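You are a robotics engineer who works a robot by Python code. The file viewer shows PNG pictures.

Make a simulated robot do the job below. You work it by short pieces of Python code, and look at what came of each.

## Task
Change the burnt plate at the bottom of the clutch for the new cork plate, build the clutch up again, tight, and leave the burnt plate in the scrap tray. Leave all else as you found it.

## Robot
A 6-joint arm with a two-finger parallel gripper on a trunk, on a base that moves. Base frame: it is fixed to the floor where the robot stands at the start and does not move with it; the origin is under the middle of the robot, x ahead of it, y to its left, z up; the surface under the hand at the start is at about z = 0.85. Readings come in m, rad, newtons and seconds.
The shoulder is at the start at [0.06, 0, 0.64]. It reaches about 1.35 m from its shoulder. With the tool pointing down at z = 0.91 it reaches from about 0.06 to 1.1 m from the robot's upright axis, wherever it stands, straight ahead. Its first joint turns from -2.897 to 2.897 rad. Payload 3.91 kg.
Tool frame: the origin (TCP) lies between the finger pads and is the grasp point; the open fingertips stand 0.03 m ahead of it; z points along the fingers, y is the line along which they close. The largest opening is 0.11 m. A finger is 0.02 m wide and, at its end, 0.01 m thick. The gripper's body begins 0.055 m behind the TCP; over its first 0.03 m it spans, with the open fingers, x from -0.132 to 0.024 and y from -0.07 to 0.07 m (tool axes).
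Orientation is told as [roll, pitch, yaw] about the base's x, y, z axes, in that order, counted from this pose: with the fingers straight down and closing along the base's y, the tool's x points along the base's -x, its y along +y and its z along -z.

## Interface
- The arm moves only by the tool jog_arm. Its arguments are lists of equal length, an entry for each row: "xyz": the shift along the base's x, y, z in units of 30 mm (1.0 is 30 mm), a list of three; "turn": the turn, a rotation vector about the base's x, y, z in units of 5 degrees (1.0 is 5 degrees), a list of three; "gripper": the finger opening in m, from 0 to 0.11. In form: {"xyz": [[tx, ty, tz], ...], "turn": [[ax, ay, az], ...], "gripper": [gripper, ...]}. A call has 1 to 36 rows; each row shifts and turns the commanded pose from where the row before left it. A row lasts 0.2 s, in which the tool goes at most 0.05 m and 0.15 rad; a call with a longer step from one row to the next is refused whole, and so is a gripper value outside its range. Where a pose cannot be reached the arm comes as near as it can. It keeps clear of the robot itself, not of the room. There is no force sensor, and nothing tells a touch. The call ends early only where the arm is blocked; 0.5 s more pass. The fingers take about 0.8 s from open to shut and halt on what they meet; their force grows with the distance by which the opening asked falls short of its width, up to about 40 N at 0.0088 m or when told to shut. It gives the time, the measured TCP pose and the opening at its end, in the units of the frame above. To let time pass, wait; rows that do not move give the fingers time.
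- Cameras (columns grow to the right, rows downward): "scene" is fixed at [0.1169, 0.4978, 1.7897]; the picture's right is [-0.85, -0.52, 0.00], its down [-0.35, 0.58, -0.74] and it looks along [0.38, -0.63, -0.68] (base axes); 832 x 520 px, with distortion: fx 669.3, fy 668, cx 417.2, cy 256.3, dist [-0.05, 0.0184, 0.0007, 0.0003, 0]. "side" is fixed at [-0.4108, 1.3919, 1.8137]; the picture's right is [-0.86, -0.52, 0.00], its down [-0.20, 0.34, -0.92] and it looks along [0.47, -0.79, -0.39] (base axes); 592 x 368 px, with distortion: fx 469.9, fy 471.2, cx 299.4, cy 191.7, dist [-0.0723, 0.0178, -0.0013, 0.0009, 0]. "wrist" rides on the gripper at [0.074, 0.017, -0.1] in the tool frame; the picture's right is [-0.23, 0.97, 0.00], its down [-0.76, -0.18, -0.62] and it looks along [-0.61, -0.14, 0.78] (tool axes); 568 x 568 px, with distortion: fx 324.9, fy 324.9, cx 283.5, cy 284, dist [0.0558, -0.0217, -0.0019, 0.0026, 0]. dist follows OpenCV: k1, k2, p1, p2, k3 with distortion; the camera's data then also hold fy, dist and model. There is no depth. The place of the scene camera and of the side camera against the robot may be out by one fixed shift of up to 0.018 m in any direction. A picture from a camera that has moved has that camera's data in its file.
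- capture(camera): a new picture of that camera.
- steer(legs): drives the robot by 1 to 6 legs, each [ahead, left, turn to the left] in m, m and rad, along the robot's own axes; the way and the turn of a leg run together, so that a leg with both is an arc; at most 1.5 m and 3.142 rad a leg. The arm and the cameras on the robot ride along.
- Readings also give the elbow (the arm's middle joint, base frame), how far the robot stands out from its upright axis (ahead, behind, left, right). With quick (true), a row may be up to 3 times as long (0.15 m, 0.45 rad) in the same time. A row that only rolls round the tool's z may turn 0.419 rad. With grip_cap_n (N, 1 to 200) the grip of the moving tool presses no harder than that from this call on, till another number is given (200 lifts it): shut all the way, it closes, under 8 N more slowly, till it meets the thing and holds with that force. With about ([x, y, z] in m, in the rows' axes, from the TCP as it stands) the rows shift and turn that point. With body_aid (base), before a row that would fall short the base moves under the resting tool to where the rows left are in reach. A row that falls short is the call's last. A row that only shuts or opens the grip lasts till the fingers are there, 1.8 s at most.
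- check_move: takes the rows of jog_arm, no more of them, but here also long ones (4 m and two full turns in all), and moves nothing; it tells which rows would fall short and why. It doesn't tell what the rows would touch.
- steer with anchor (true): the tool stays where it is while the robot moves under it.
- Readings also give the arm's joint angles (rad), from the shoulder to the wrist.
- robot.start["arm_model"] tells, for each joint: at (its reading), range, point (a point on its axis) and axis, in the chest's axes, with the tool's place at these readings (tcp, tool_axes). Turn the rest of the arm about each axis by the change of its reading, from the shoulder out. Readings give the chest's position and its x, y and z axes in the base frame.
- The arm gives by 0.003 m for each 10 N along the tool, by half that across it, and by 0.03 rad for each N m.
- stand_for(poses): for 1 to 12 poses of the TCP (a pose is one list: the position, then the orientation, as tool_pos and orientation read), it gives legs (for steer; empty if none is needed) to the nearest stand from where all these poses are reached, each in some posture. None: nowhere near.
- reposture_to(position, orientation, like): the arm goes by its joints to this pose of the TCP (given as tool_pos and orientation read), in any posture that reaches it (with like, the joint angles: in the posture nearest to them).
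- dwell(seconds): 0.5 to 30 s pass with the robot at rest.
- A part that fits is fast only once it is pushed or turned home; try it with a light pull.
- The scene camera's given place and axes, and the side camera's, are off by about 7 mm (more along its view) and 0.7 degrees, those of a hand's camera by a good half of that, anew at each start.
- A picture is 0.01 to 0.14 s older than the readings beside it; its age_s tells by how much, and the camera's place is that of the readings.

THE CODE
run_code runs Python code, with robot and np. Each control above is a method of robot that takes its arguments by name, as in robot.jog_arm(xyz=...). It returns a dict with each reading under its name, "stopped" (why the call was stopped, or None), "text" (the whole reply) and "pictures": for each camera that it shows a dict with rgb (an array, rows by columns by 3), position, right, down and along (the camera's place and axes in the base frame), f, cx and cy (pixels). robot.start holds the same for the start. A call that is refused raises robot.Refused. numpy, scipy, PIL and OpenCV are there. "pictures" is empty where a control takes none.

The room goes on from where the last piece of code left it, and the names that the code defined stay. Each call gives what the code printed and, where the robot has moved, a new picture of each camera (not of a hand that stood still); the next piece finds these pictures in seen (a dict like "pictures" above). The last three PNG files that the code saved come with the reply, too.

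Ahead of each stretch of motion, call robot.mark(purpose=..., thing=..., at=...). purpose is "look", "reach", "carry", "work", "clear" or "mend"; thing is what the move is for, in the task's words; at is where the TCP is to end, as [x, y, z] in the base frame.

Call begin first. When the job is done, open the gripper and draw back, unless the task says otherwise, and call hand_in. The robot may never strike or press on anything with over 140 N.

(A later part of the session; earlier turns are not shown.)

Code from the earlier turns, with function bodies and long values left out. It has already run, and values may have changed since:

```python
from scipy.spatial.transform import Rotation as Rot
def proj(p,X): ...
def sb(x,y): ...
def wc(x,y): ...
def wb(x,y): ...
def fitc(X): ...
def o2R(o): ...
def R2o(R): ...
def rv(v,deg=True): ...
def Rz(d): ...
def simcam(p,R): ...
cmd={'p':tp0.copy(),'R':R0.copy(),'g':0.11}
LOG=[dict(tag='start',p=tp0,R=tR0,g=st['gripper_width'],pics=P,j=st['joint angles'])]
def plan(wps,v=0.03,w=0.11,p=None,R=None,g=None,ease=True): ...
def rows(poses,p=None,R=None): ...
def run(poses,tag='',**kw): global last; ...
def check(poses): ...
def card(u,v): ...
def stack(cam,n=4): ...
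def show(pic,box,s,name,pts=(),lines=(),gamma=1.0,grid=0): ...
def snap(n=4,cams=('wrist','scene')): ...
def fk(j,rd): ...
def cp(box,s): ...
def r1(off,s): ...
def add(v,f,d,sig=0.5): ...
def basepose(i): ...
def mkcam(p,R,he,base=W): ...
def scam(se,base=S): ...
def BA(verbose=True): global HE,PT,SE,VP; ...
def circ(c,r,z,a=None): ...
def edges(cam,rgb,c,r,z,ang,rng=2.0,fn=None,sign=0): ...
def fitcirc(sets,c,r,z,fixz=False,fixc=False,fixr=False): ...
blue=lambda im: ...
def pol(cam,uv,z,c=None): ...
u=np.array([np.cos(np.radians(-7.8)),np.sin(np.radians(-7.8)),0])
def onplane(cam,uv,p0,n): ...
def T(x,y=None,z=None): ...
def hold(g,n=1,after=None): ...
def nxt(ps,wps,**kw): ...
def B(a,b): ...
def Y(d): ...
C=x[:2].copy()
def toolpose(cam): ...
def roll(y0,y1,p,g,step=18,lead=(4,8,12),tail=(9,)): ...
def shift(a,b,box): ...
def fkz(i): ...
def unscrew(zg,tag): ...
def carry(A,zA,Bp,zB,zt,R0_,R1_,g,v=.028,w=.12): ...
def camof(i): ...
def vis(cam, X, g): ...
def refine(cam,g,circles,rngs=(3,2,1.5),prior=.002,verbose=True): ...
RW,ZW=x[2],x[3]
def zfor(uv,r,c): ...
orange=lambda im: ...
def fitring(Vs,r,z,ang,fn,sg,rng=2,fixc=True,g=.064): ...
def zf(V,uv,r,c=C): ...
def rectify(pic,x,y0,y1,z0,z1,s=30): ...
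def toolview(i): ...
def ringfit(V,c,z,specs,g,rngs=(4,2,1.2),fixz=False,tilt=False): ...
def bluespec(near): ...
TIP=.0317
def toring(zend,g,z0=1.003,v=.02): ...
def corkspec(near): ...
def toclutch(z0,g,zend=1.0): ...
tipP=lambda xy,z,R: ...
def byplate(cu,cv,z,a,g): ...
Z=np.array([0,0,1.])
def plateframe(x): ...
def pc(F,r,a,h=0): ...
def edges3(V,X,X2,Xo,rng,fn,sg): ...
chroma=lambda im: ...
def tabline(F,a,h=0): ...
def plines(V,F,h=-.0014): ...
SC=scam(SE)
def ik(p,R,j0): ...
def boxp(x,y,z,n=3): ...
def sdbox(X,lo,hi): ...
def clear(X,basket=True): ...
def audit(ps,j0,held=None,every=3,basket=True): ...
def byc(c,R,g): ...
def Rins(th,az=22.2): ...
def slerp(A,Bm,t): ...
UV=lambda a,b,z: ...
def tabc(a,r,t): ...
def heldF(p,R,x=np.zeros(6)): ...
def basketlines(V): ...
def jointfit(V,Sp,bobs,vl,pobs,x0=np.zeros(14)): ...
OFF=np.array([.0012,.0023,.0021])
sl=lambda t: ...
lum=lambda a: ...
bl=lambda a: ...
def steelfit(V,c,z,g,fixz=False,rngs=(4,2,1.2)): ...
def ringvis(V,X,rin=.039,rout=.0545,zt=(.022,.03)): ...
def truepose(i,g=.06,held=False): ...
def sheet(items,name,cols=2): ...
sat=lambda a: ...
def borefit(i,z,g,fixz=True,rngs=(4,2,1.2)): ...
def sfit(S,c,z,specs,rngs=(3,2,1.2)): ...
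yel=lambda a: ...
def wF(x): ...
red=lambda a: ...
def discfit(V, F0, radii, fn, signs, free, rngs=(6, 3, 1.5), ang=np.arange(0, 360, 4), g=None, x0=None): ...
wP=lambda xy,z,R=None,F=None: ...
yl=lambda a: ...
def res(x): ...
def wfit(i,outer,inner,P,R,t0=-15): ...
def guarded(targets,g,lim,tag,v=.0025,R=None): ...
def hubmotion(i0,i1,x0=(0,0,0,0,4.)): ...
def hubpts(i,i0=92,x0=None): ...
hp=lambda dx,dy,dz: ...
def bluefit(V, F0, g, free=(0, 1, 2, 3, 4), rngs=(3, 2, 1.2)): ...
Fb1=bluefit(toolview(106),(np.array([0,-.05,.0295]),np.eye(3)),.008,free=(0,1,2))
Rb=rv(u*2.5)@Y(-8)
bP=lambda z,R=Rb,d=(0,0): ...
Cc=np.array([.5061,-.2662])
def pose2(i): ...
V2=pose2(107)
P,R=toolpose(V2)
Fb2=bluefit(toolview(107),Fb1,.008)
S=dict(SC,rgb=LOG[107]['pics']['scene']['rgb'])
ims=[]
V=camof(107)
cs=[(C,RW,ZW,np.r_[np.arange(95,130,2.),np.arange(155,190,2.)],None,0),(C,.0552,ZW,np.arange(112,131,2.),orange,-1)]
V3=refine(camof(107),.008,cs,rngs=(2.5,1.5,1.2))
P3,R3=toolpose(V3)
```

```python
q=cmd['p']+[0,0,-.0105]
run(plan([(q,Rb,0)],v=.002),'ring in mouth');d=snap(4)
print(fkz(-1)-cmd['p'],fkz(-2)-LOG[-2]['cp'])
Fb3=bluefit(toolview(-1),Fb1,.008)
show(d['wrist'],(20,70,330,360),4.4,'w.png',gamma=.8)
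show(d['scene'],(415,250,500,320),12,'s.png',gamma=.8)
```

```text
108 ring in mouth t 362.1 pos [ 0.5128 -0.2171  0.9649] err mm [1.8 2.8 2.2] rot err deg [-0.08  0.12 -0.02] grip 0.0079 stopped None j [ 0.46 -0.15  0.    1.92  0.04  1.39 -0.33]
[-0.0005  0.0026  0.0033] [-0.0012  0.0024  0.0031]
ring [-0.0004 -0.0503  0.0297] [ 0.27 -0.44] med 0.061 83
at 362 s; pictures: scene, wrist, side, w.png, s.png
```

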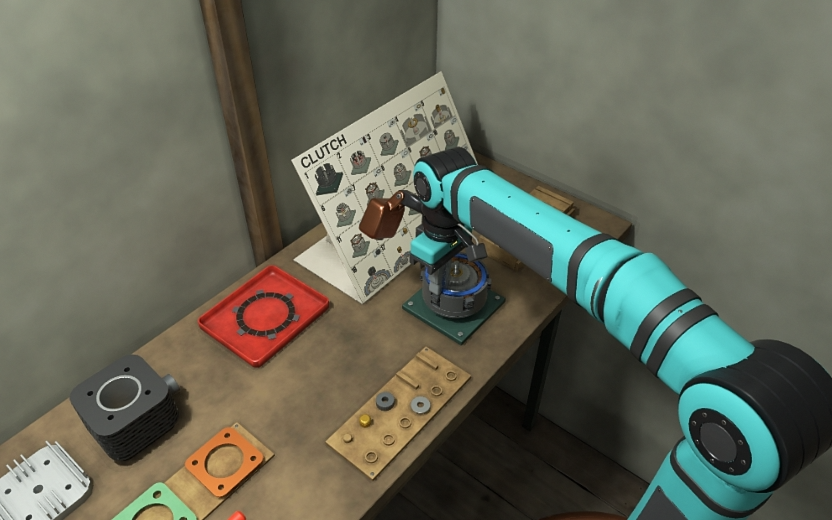

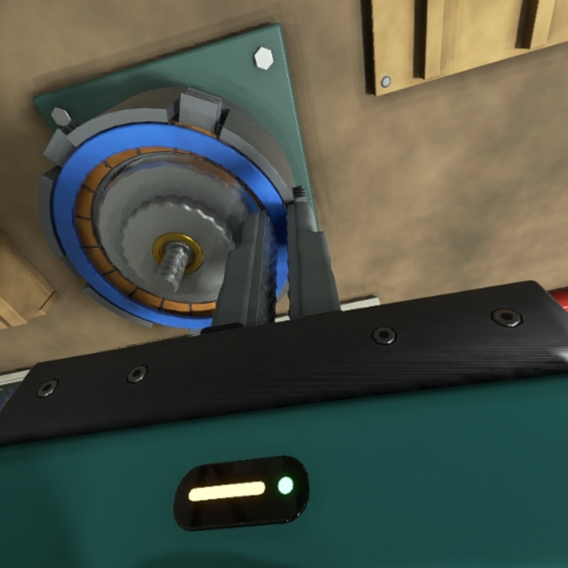

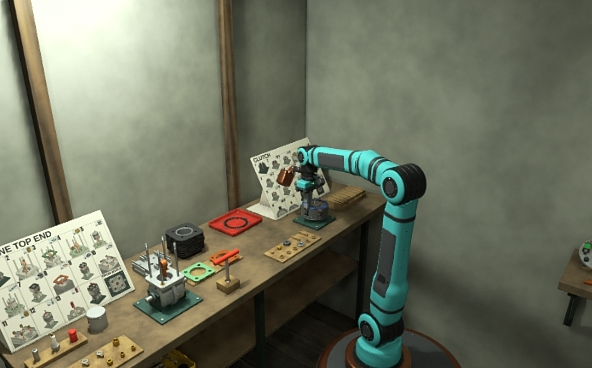

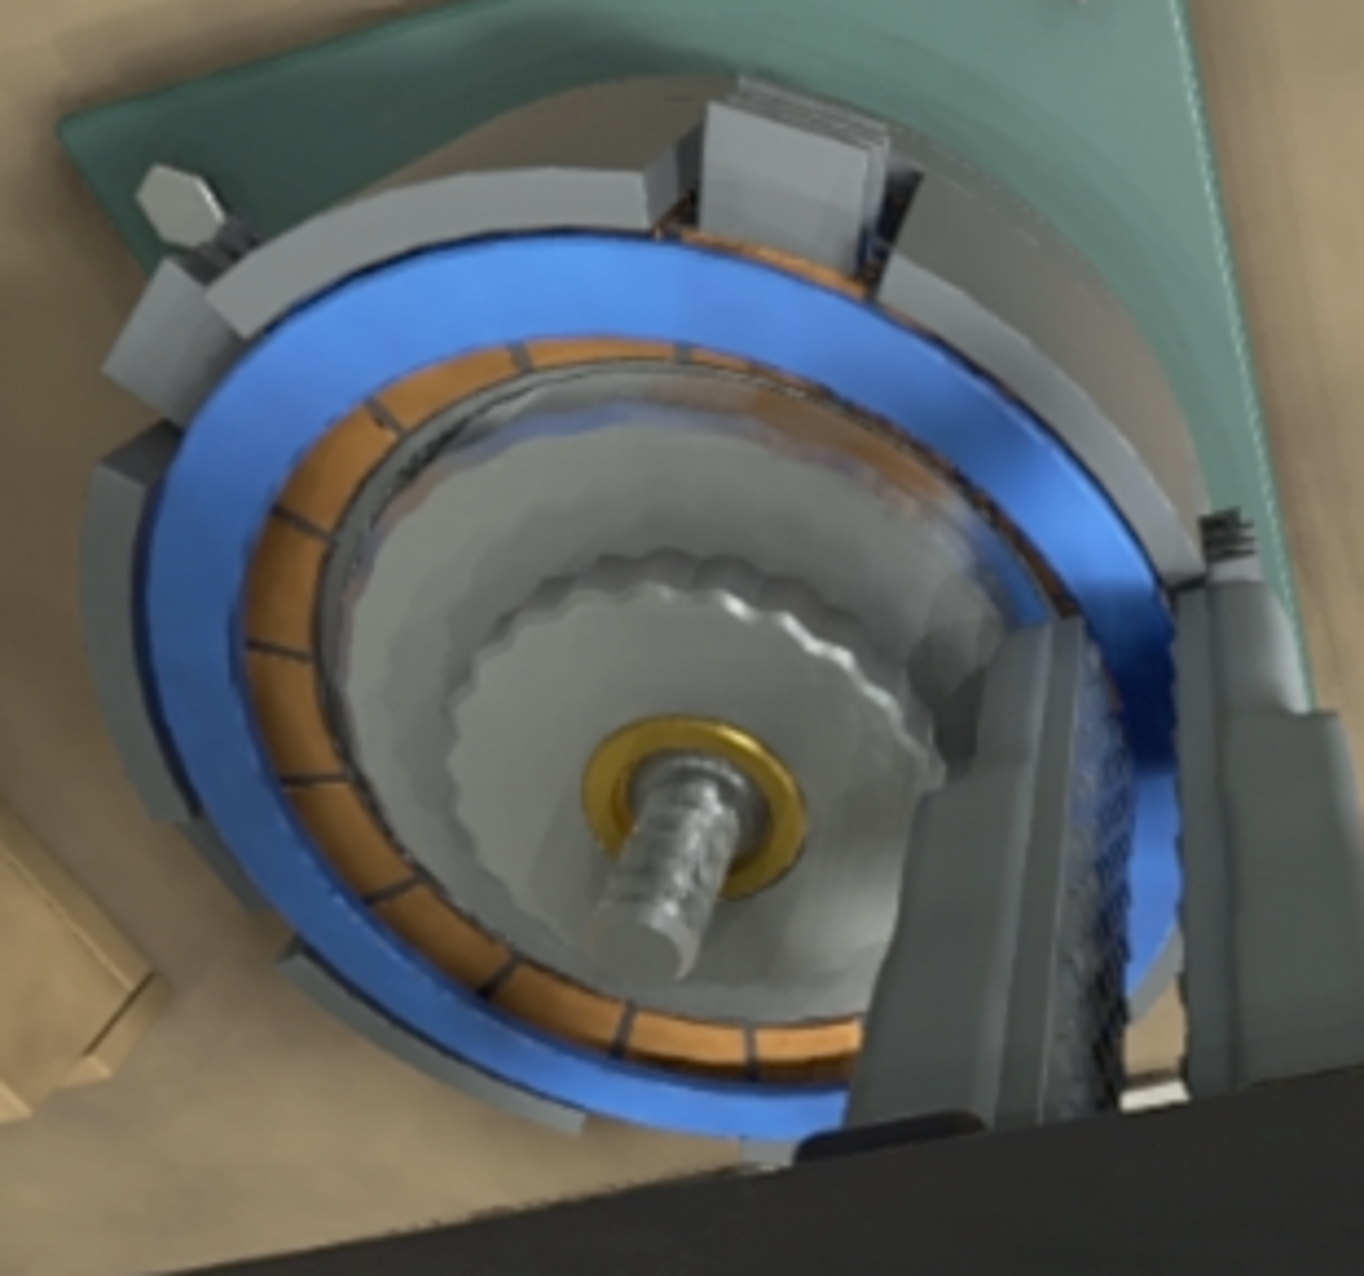

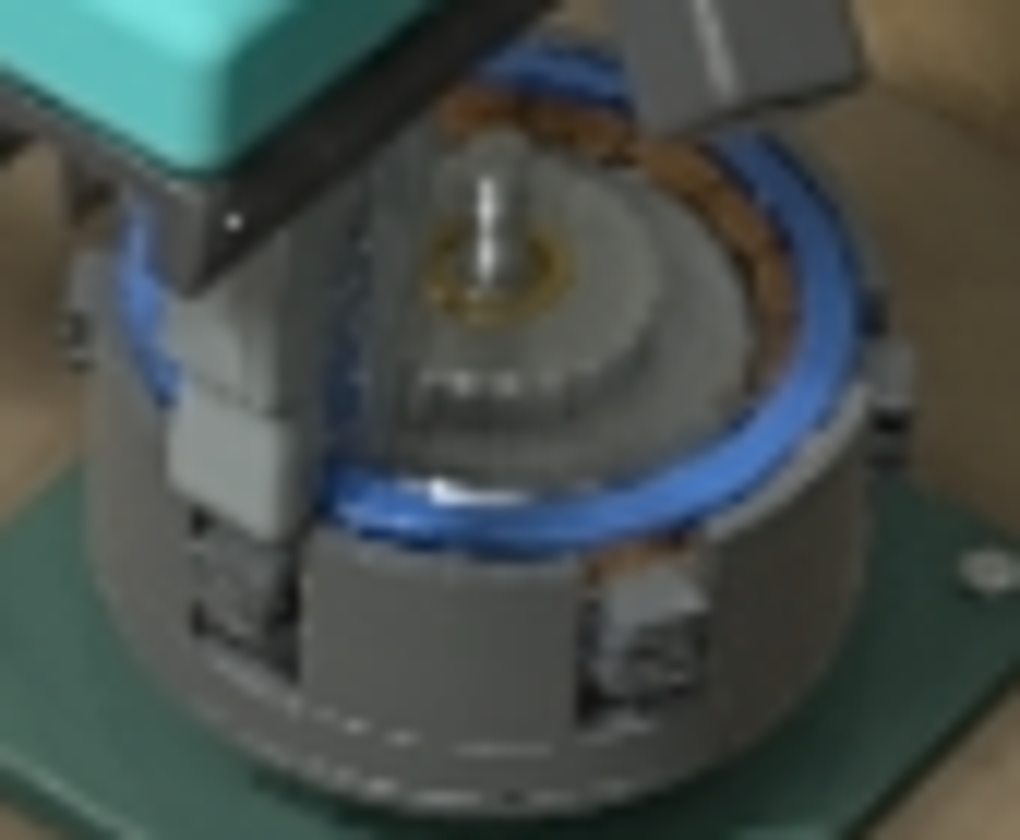

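```python
far=Fb1[0]+[0,-.0545,0];f0=cmd['p']+Rb@far;Rb2=rv(u*1.0)@Y(-8)
ps=[(f0-Z*.001*t-slerp(Rb,Rb2,t)@far,slerp(Rb,Rb2,t),0) for t in (.25,.5,.75,1)]
run(ps,'ring levelled');d=snap(4)
print(fkz(-1)-cmd['p'],fkz(-1)-fkz(-2))
Fb3=bluefit(toolview(-1),Fb1,.008)
show(d['wrist'],(20,70,330,360),4.4,'w.png',gamma=.8)
show(d['scene'],(415,250,500,320),12,'s.png',gamma=.8)
```

```text
109 ring levelled t 363.3 pos [ 0.5125 -0.2161  0.9641] err mm [1.4 2.9 5.1] rot err deg [ 0.2  -0.03 -0.14] grip 0.0078 stopped None j [ 0.45 -0.15  0.    1.92  0.02  1.38 -0.32]
[-0.0008  0.0021  0.0057] [-0.0002  0.0004 -0.0013]
ring [-0.0004 -0.0502  0.0296] [ 0.31 -0.29] med 0.042 83
at 363 s; pictures: scene, wrist, side, w.png, s.png
```

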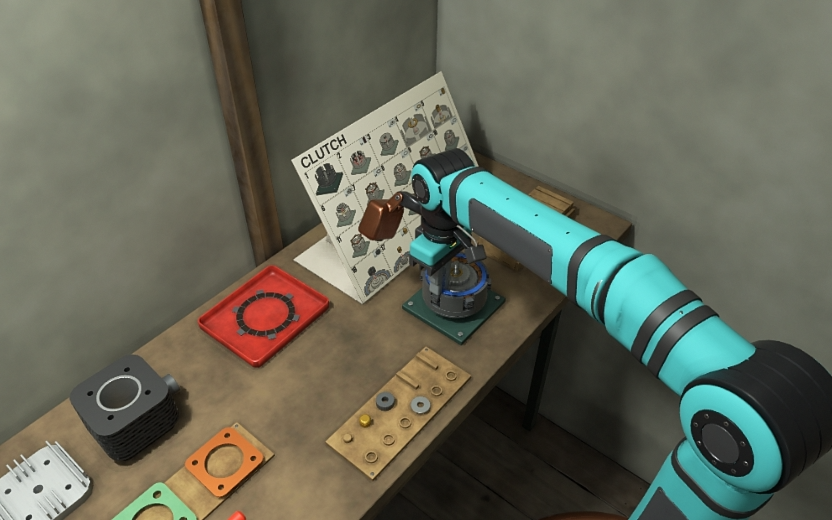

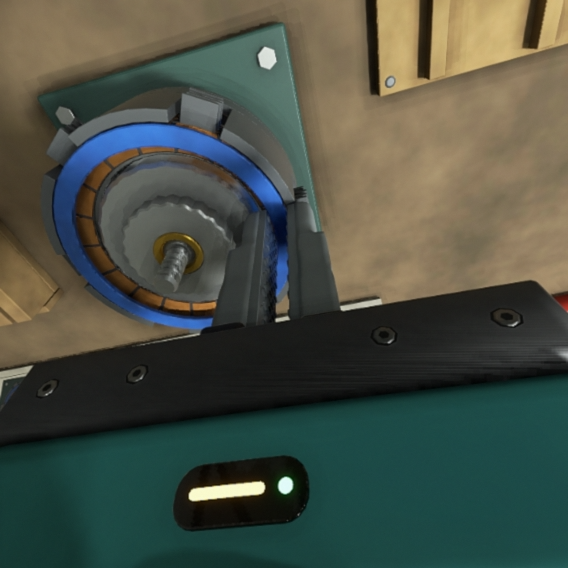

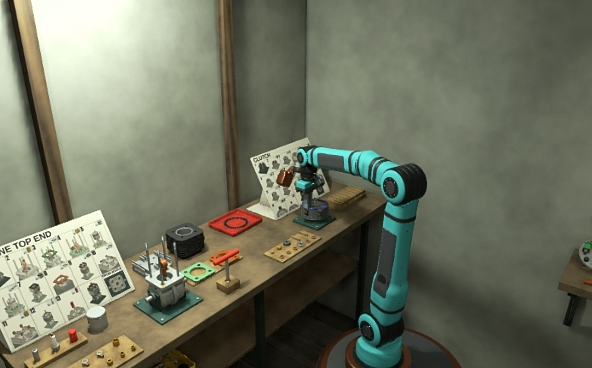

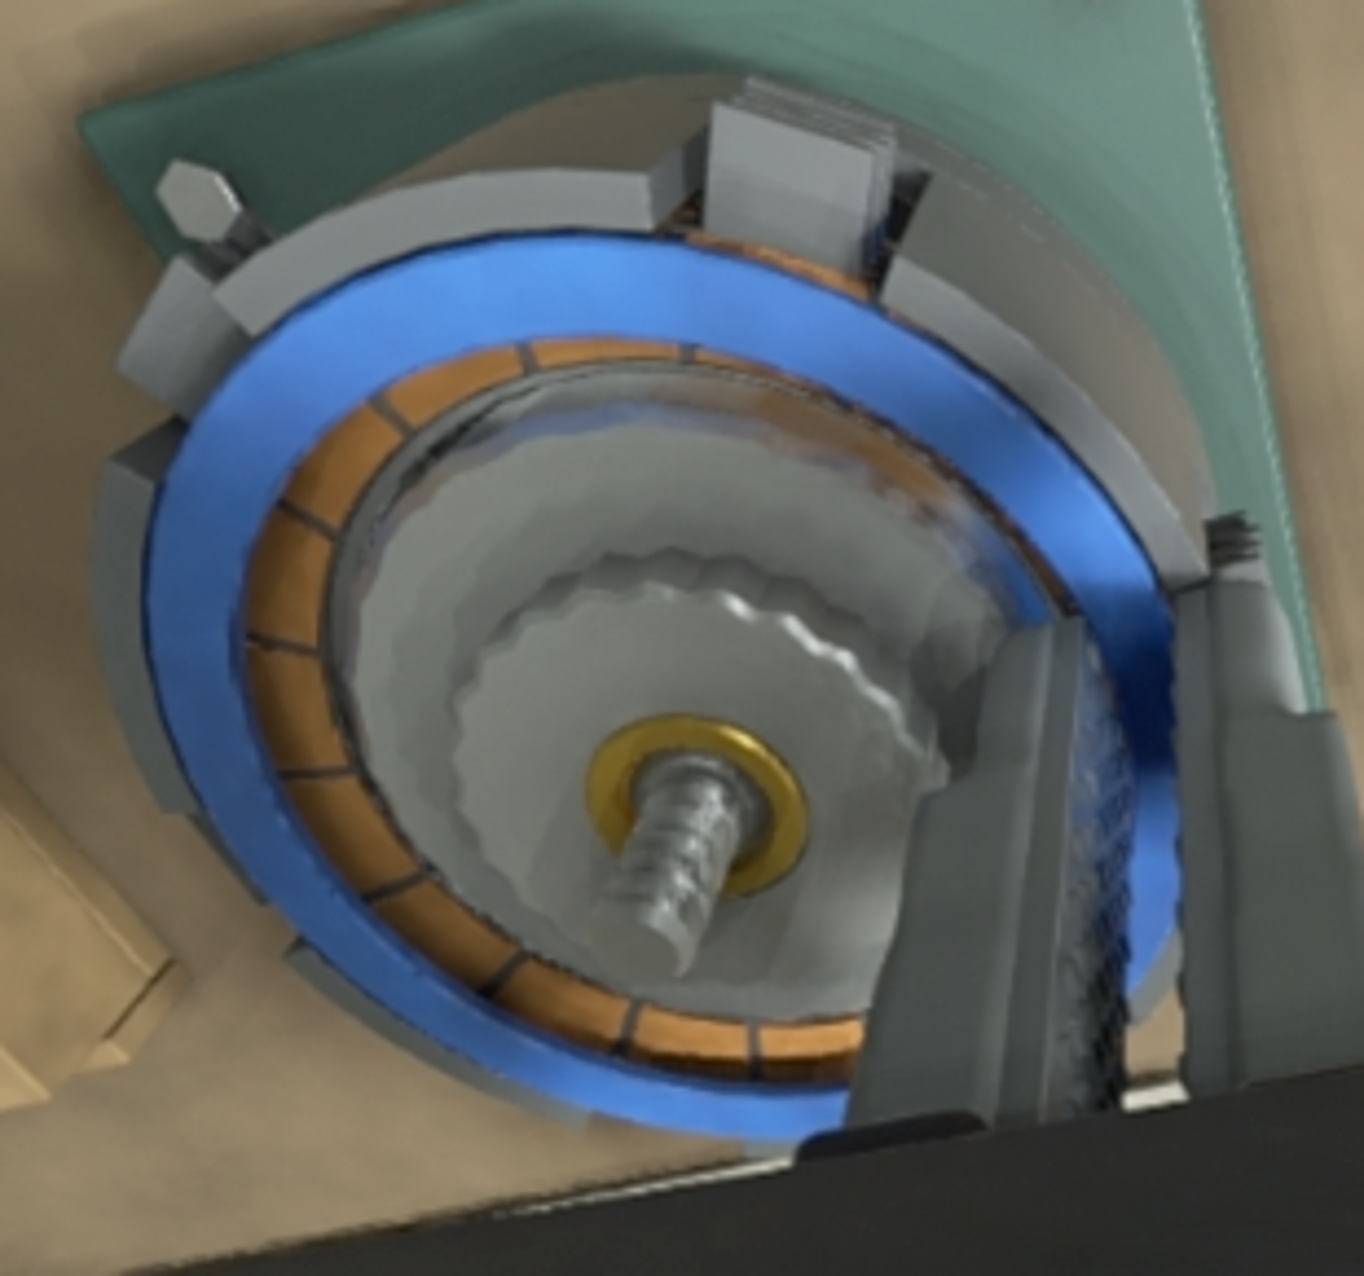

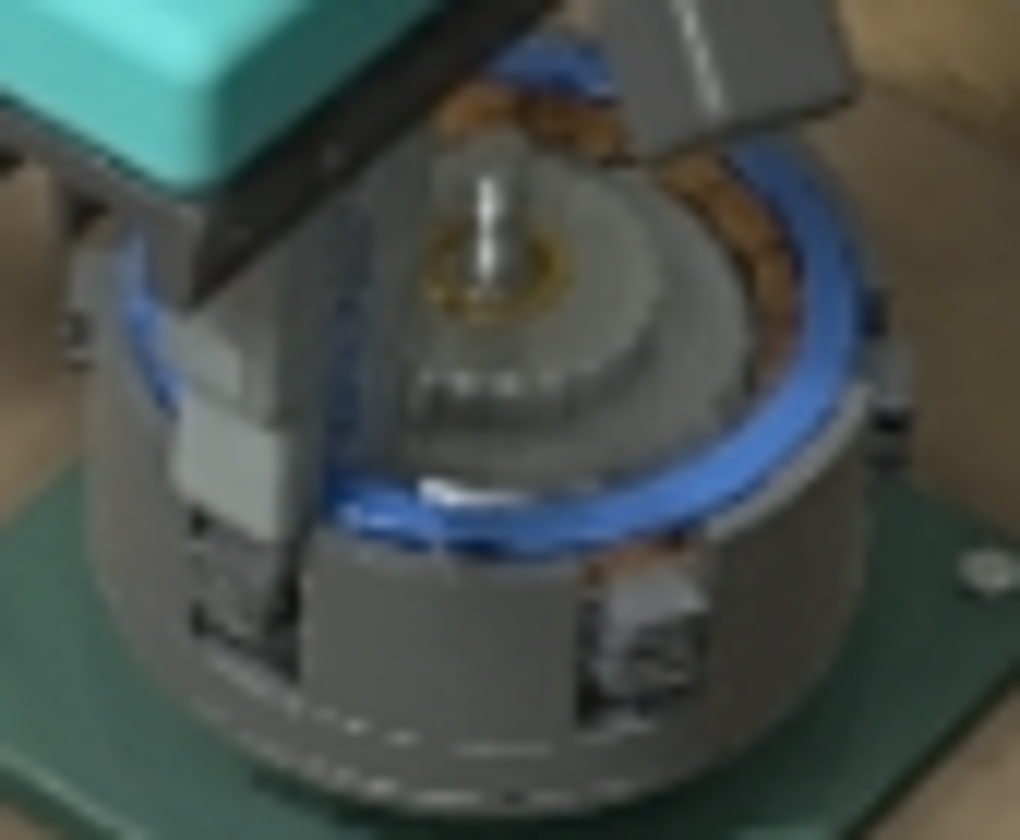

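```python
tp=np.array([0,0,TIP]);f0=cmd['p']+Rb2@tp+Z*.0022;Rb3=rv(u*2.2)@Y(-8);q=f0-Rb3@tp
robot.mark(purpose='clear',thing='blue retaining ring',at=list(q))
run([(q,Rb3,0),(q,Rb3,0),(q,Rb3,.018)],'release blue ring');snap(2)
robot.mark(purpose='reach',thing='blue retaining ring',at=list(T(C,.962)))
A=q;E=T(C,.984);D=E-A;D[2]=0
ps=plan([(A+Z*.02,slerp(Rb3,Y(-8),.3),.02),(A+D*.25+Z*.04,slerp(Rb3,Y(-8),.6),.04),(E-D*.15+Z*.02,Y(-8),.085),(E,Y(-8),.088)],v=.012)
print([round(clear(p+OFF+boxp((-.01,.01),(s*g/2,s*(g/2+.01)),(-.055,.032))@R.T)[0],3) for p,R,g in ps for s in (-1,)])
run(ps,'above ring in basket');d=snap(4)
V2=truepose(-1,g=.088);P,R=toolpose(V2);print(P,P-cmd['p'])
Fr=bluefit(V2,(np.r_[C,.93],np.eye(3)),.088,rngs=(4,2,1.2))
sheet([show(toolview(i),(130,30,440,340),2.8,None,gamma=.8) for i in (-1,20)],'w.png')
sheet([show(LOG[i]['pics']['scene'],(415,250,500,320),10,None,gamma=.8) for i in (-2,-1,25)],'s.png')
```

```text
110 release blue ring t 364.5 pos [ 0.5128 -0.2166  0.963 ] err mm [1.8 3.1 1.8] rot err deg [-0.02  0.05 -0.02] grip 0.0179 stopped None j [ 0.46 -0.15  0.    1.92  0.04  1.38 -0.33]
[np.float64(0.008), np.float64(0.018), np.float64(0.012), np.float64(0.009), np.float64(0.009), np.float64(0.015), np.float64(0.031), np.float64(0.029), np.float64(0.019)]
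111 above ring in basket t 366.9 pos [ 0.5061 -0.2658  0.9851] err mm [1.6 2.4 3.2] rot err deg [ 0.04 -0.12 -0.08] grip 0.088 stopped None j [ 0.54 -0.13  0.    1.86  0.    1.4  -0.4 ]
refine shift mm [0.45 0.21 0.22] n 67 med 0.05
[ 0.506  -0.2656  0.9847] [0.0015 0.0026 0.0028]
ring [ 0.5056 -0.2659  0.9277] [-0.22 -0.39] med 0.064 119
at 367 s; pictures: scene, wrist, side, w.png, s.png
```

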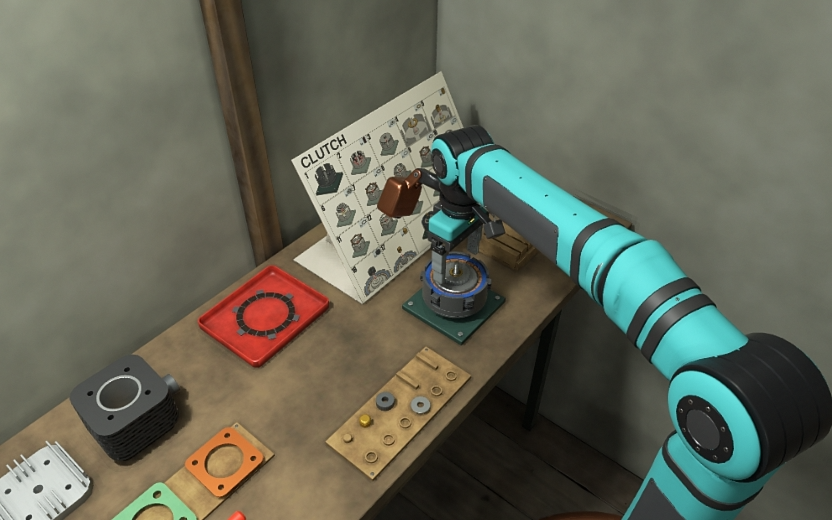

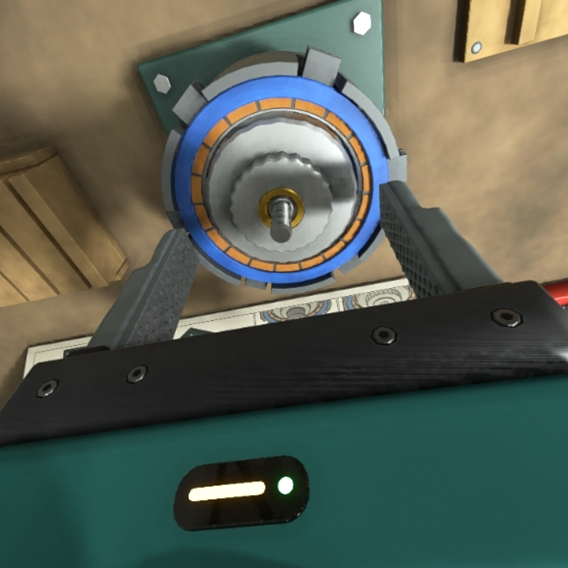

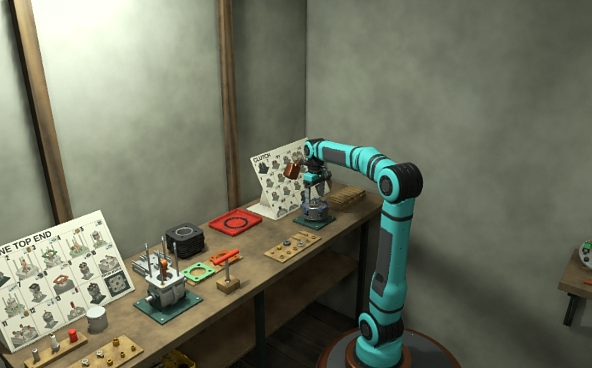

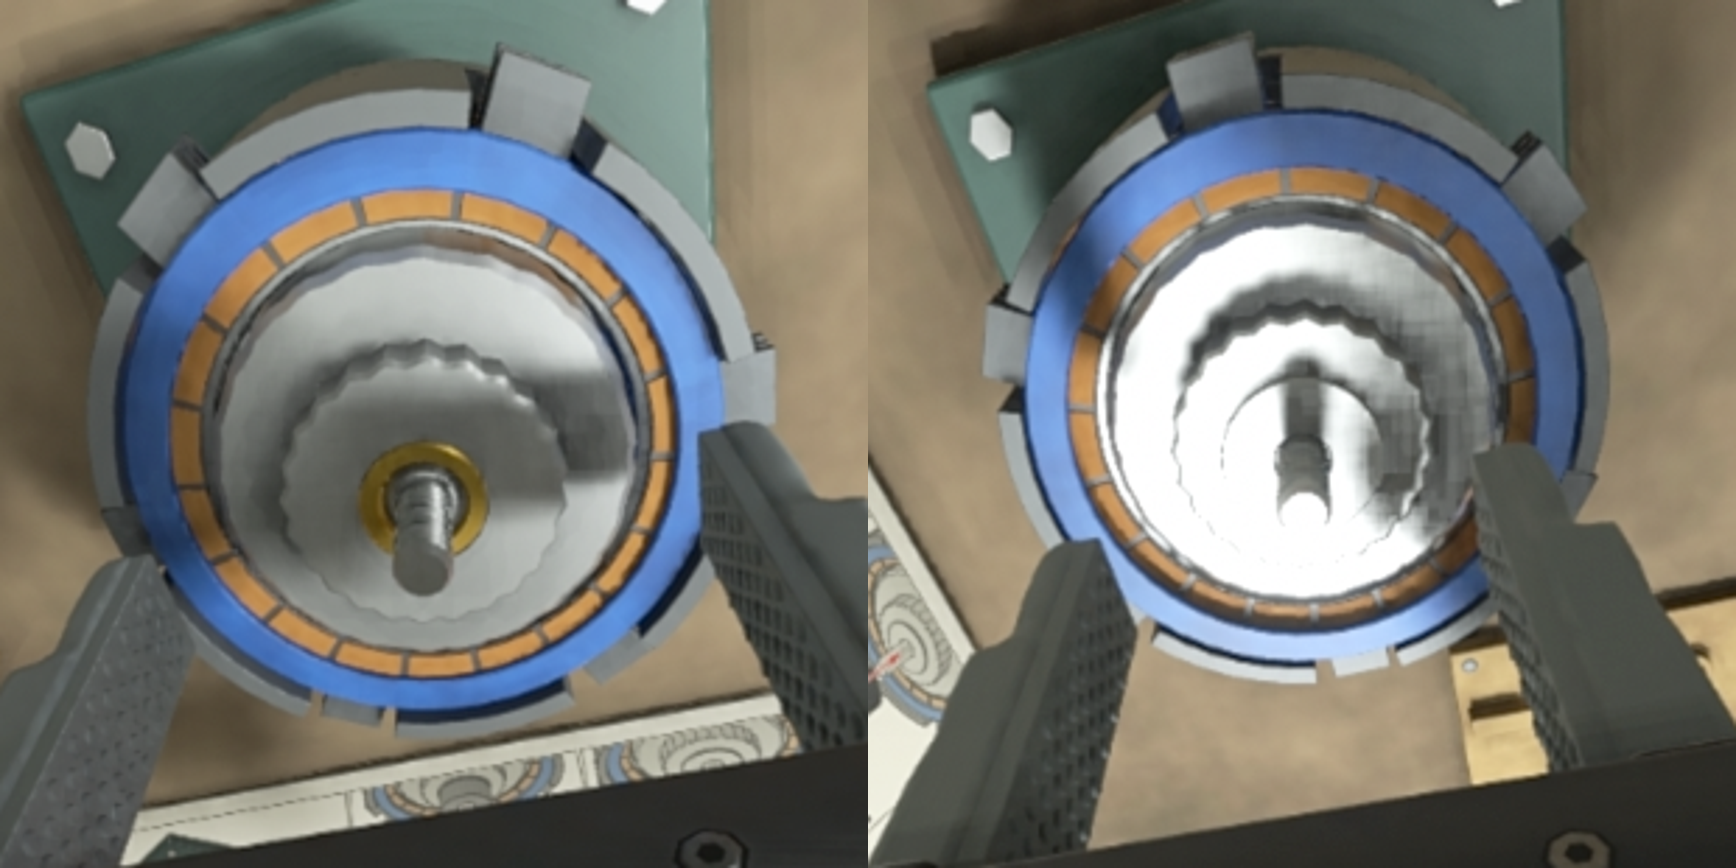

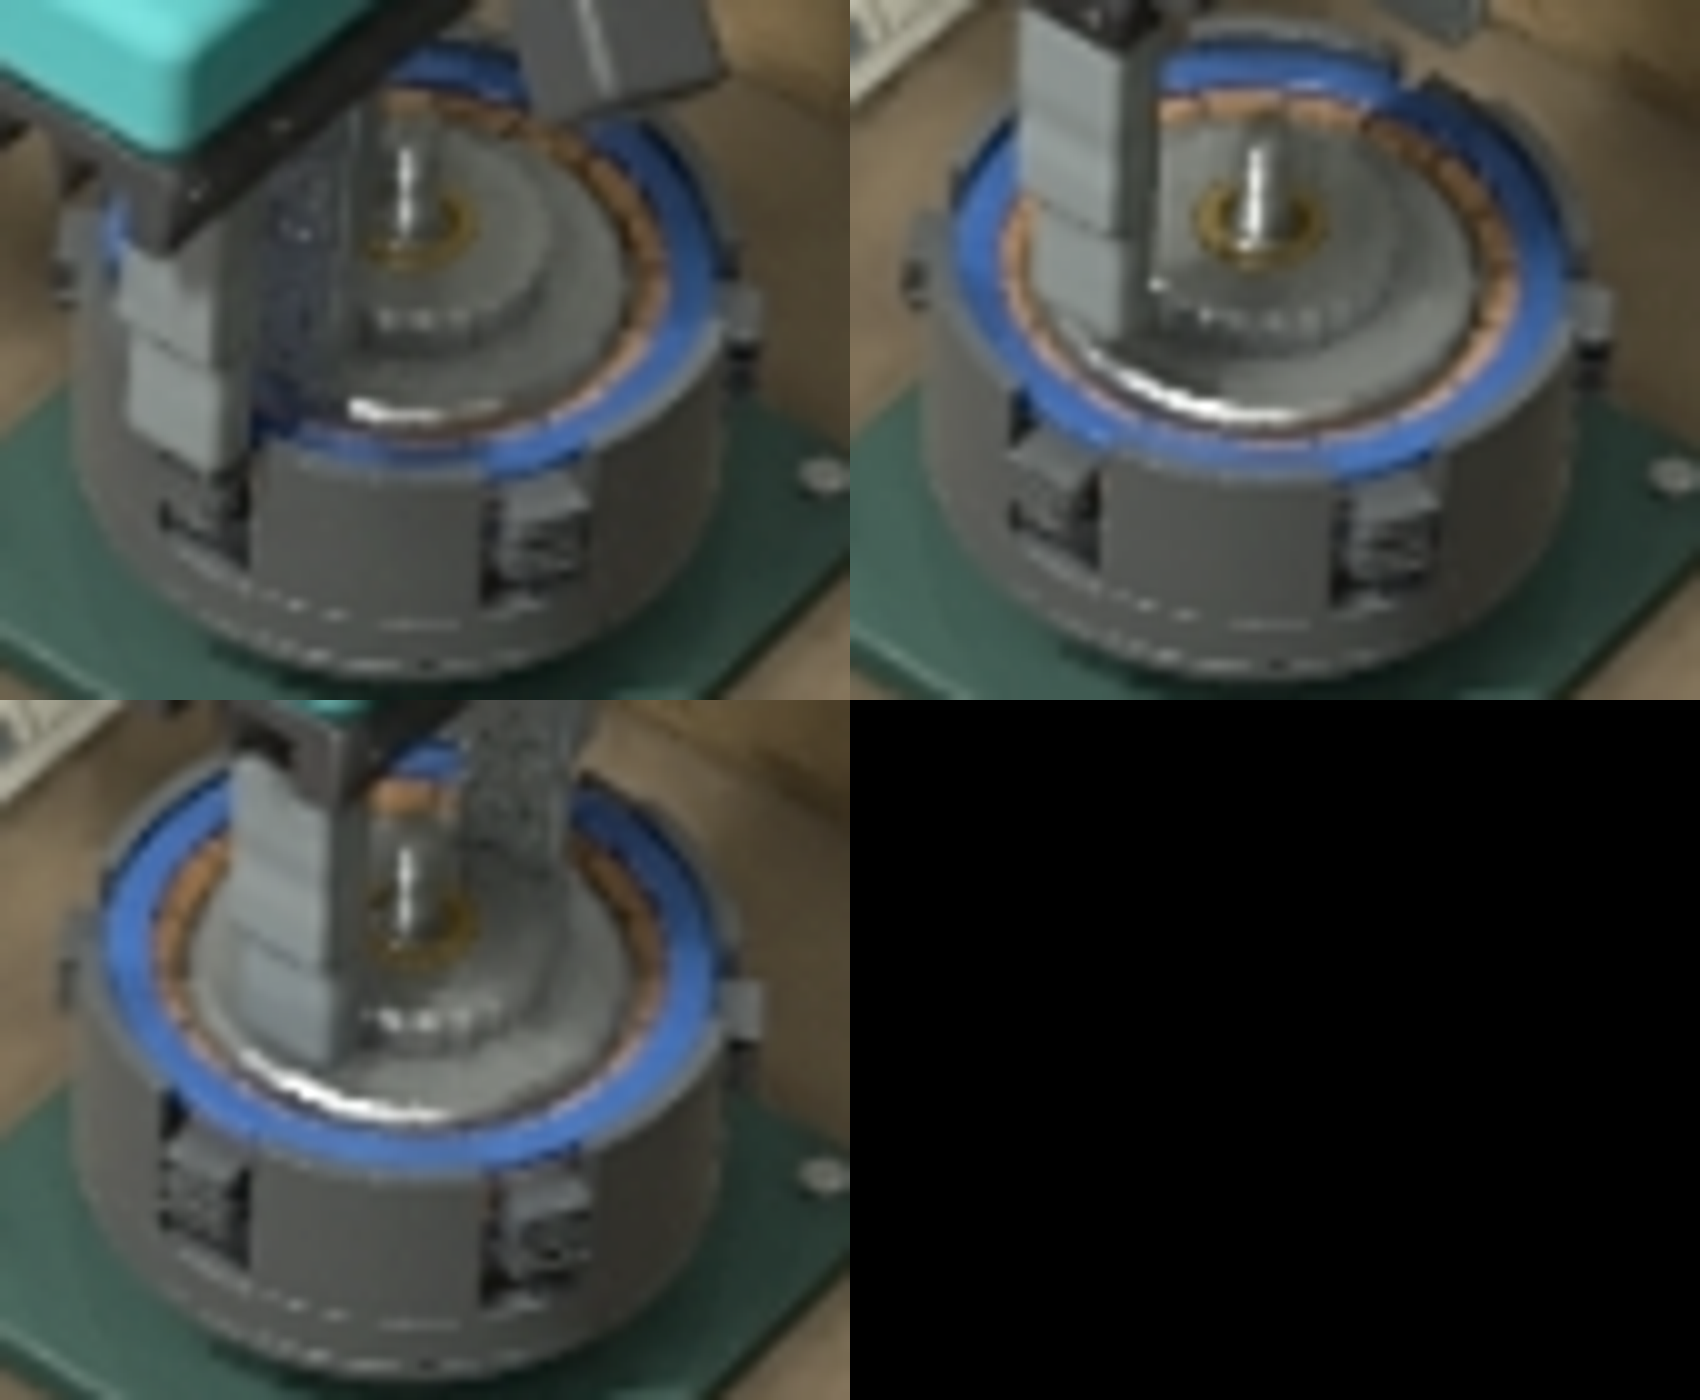

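```python
for i in (2,7,25,26,27,30,31,32,35,79,89,111):
    if 'wrist' not in LOG[i]['pics']: continue
    V=camof(i);P0,R0=toolpose(V);yaw=np.degrees(np.arctan2(-R0[0,1],R0[1,1]))
    if abs(yaw+8)>5: print(i,'yaw',yaw);continue
    g=LOG[i]['g'];V2=truepose(i,g=g)
    a=np.arange(0,360,3.)
    if i in (25,26,27): a=np.arange(100,261,3.)
    c=ringfit(V2,C,.926,[(.0423,0,a,orange,1)],g,rngs=(4,2,1.2))
    print(i,LOG[i]['tag'],'cork',c)
    if i not in (35,79,89,32): bluefit(V2,(np.r_[C,.93],np.eye(3)),g,rngs=(4,2,1.2),free=(0,1,2))
show(LOG[1]['pics']['wrist'],(0,0,568,400),2.6,'w.png',gamma=1)
```

```text
refine shift mm [-0.85 -0.02 -0.75] n 84 med 0.08
2 above cap cork (array([ 0.5059, -0.2659,  0.9248]), np.float64(0.003), 120)
ring [ 0.5057 -0.2659  0.9305] [0. 0.] med 0.078 137
7 yaw 172.01282348983747
refine shift mm [-0.76 -0.17  0.07] n 45 med 0.04
25 grip hub cork (array([ 0.5057, -0.2662,  0.9255]), np.float64(0.032), 52)
ring [ 0.5057 -0.2658  0.9304] [0. 0.] med 0.069 109
refine shift mm [-0.66 -0.09 -0.29] n 55 med 0.09
26 pull hub cork (array([ 0.5057, -0.2661,  0.925 ]), np.float64(0.03), 52)
ring [ 0.5056 -0.2659  0.9298] [0. 0.] med 0.07 110
refine shift mm [-0.75 -0.5  -0.05] n 63 med 0.09
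27 hub up cork (array([ 0.5057, -0.266 ,  0.9254]), np.float64(0.044), 49)
ring [ 0.5056 -0.2659  0.931 ] [0. 0.] med 0.104 112
refine shift mm [ 0.13  0.77 -0.08] n 60 med 0.05
30 above ring cork (array([ 0.5058, -0.2659,  0.9249]), np.float64(0.045), 115)
ring [ 0.5057 -0.2658  0.9304] [0. 0.] med 0.058 116
refine shift mm [-0.23  0.53  1.1 ] n 50 med 0.06
31 spread in ring cork (array([ 0.5059, -0.2659,  0.9248]), np.float64(0.057), 94)
ring [ 0.5057 -0.2659  0.9303] [0. 0.] med 0.069 99
refine shift mm [-0.28  0.58 -0.04] n 43 med 0.05
32 pull ring cork (array([ 0.5059, -0.2659,  0.9246]), np.float64(0.041), 101)
refine shift mm [0.13 0.27 0.15] n 58 med 0.06
35 above plates cork (array([ 0.5058, -0.2659,  0.9251]), np.float64(0.038), 104)
refine shift mm [ 0.32 -0.73  1.16] n 63 med 0.05
79 thrust washer over stud cork (array([ 0.5061, -0.2661,  0.9252]), np.float64(0.043), 77)
refine shift mm [0.03 0.86 1.28] n 53 med 0.05
89 thrust washer released cork (array([ 0.5061, -0.2648,  0.925 ]), np.float64(0.042), 96)
refine shift mm [0.45 0.21 0.22] n 67 med 0.05
111 above ring in basket cork (array([ 0.5057, -0.2653,  0.925 ]), np.float64(0.041), 120)
ring [ 0.5056 -0.2658  0.9281] [0. 0.] med 0.071 116
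at 367 s; pictures: w.png
```

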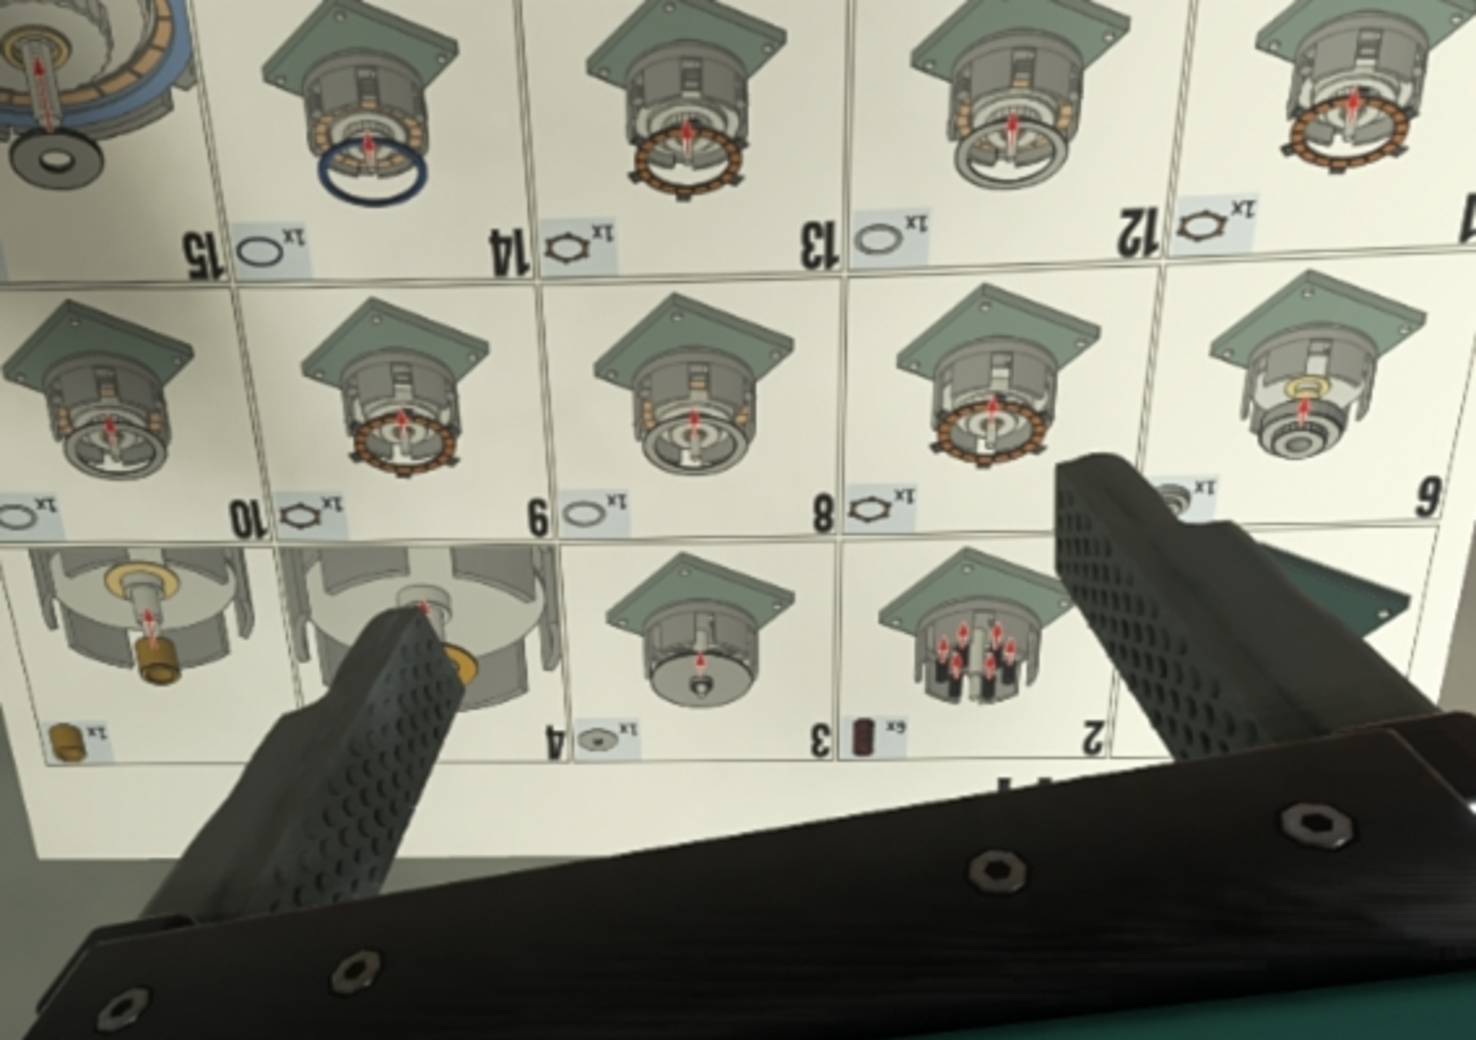

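```python
q=cmd['p']+[-.0003,-.0003,0];q[2]=.957
robot.mark(purpose='work',thing='blue retaining ring',at=list(q))
ps=plan([(q+Z*.003,None,.088)],v=.008)
ps=nxt(ps,[(q-Z*.0075,None,.088)],v=.002);ps+=hold(.088,1,ps)
run(ps,'press ring');print(fkz(-1),fkz(-1)-cmd['p']);snap(2)
run(plan([(q+Z*.012,None,.088)],v=.005),'ring pressed');d=snap(4)
for i in (-2,-1):
    V2=truepose(i,g=.088);P,R=toolpose(V2);print(P)
    bluefit(V2,(np.r_[C,.929],np.eye(3)),.088,rngs=(4,2,1.2),free=(0,1,2))
    print(ringfit(V2,C,.926,[(.0423,0,np.arange(0,360,3.),orange,1)],.088,rngs=(4,2,1.2)))
sheet([show(toolview(i),(120,30,450,350),2.7,None,gamma=.8) for i in (-2,-1)],'w.png')
sheet([show(LOG[i]['pics']['scene'],(415,250,500,320),10,None,gamma=.8) for i in (-2,-1)],'s.png')
```

```text
112 press ring t 369.7 pos [ 0.5058 -0.2655  0.9614] err mm [ 1.6  3.  11.9] rot err deg [ 0.03 -0.34 -8.26] grip 0.0879 stopped None j [ 0.54 -0.13  0.    1.9   0.    1.36 -0.4 ]
[ 0.5036 -0.2673  0.9613] [-0.0007  0.0012  0.0118]
113 ring pressed t 371.3 pos [ 0.5055 -0.2666  0.9694] err mm [1.3 1.9 0.4] rot err deg [-0.02 -0.22 -8.14] grip 0.088 stopped None j [ 0.54 -0.13  0.    1.89  0.    1.38 -0.4 ]
refine shift mm [ 0.4   0.43 -1.44] n 46 med 0.23
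[ 0.5061 -0.2656  0.955 ]
ring [ 0.5062 -0.2653  0.9228] [0. 0.] med 0.07 103
(array([ 0.5064, -0.2648,  0.9191]), np.float64(0.043), 118)
refine shift mm [-0.25  0.54  0.45] n 68 med 0.07
[ 0.5053 -0.2657  0.9709]
ring [ 0.5057 -0.2659  0.9303] [0. 0.] med 0.07 115
(array([ 0.5057, -0.2653,  0.9252]), np.float64(0.04), 119)
at 371 s; pictures: scene, wrist, side, w.png, s.png
```

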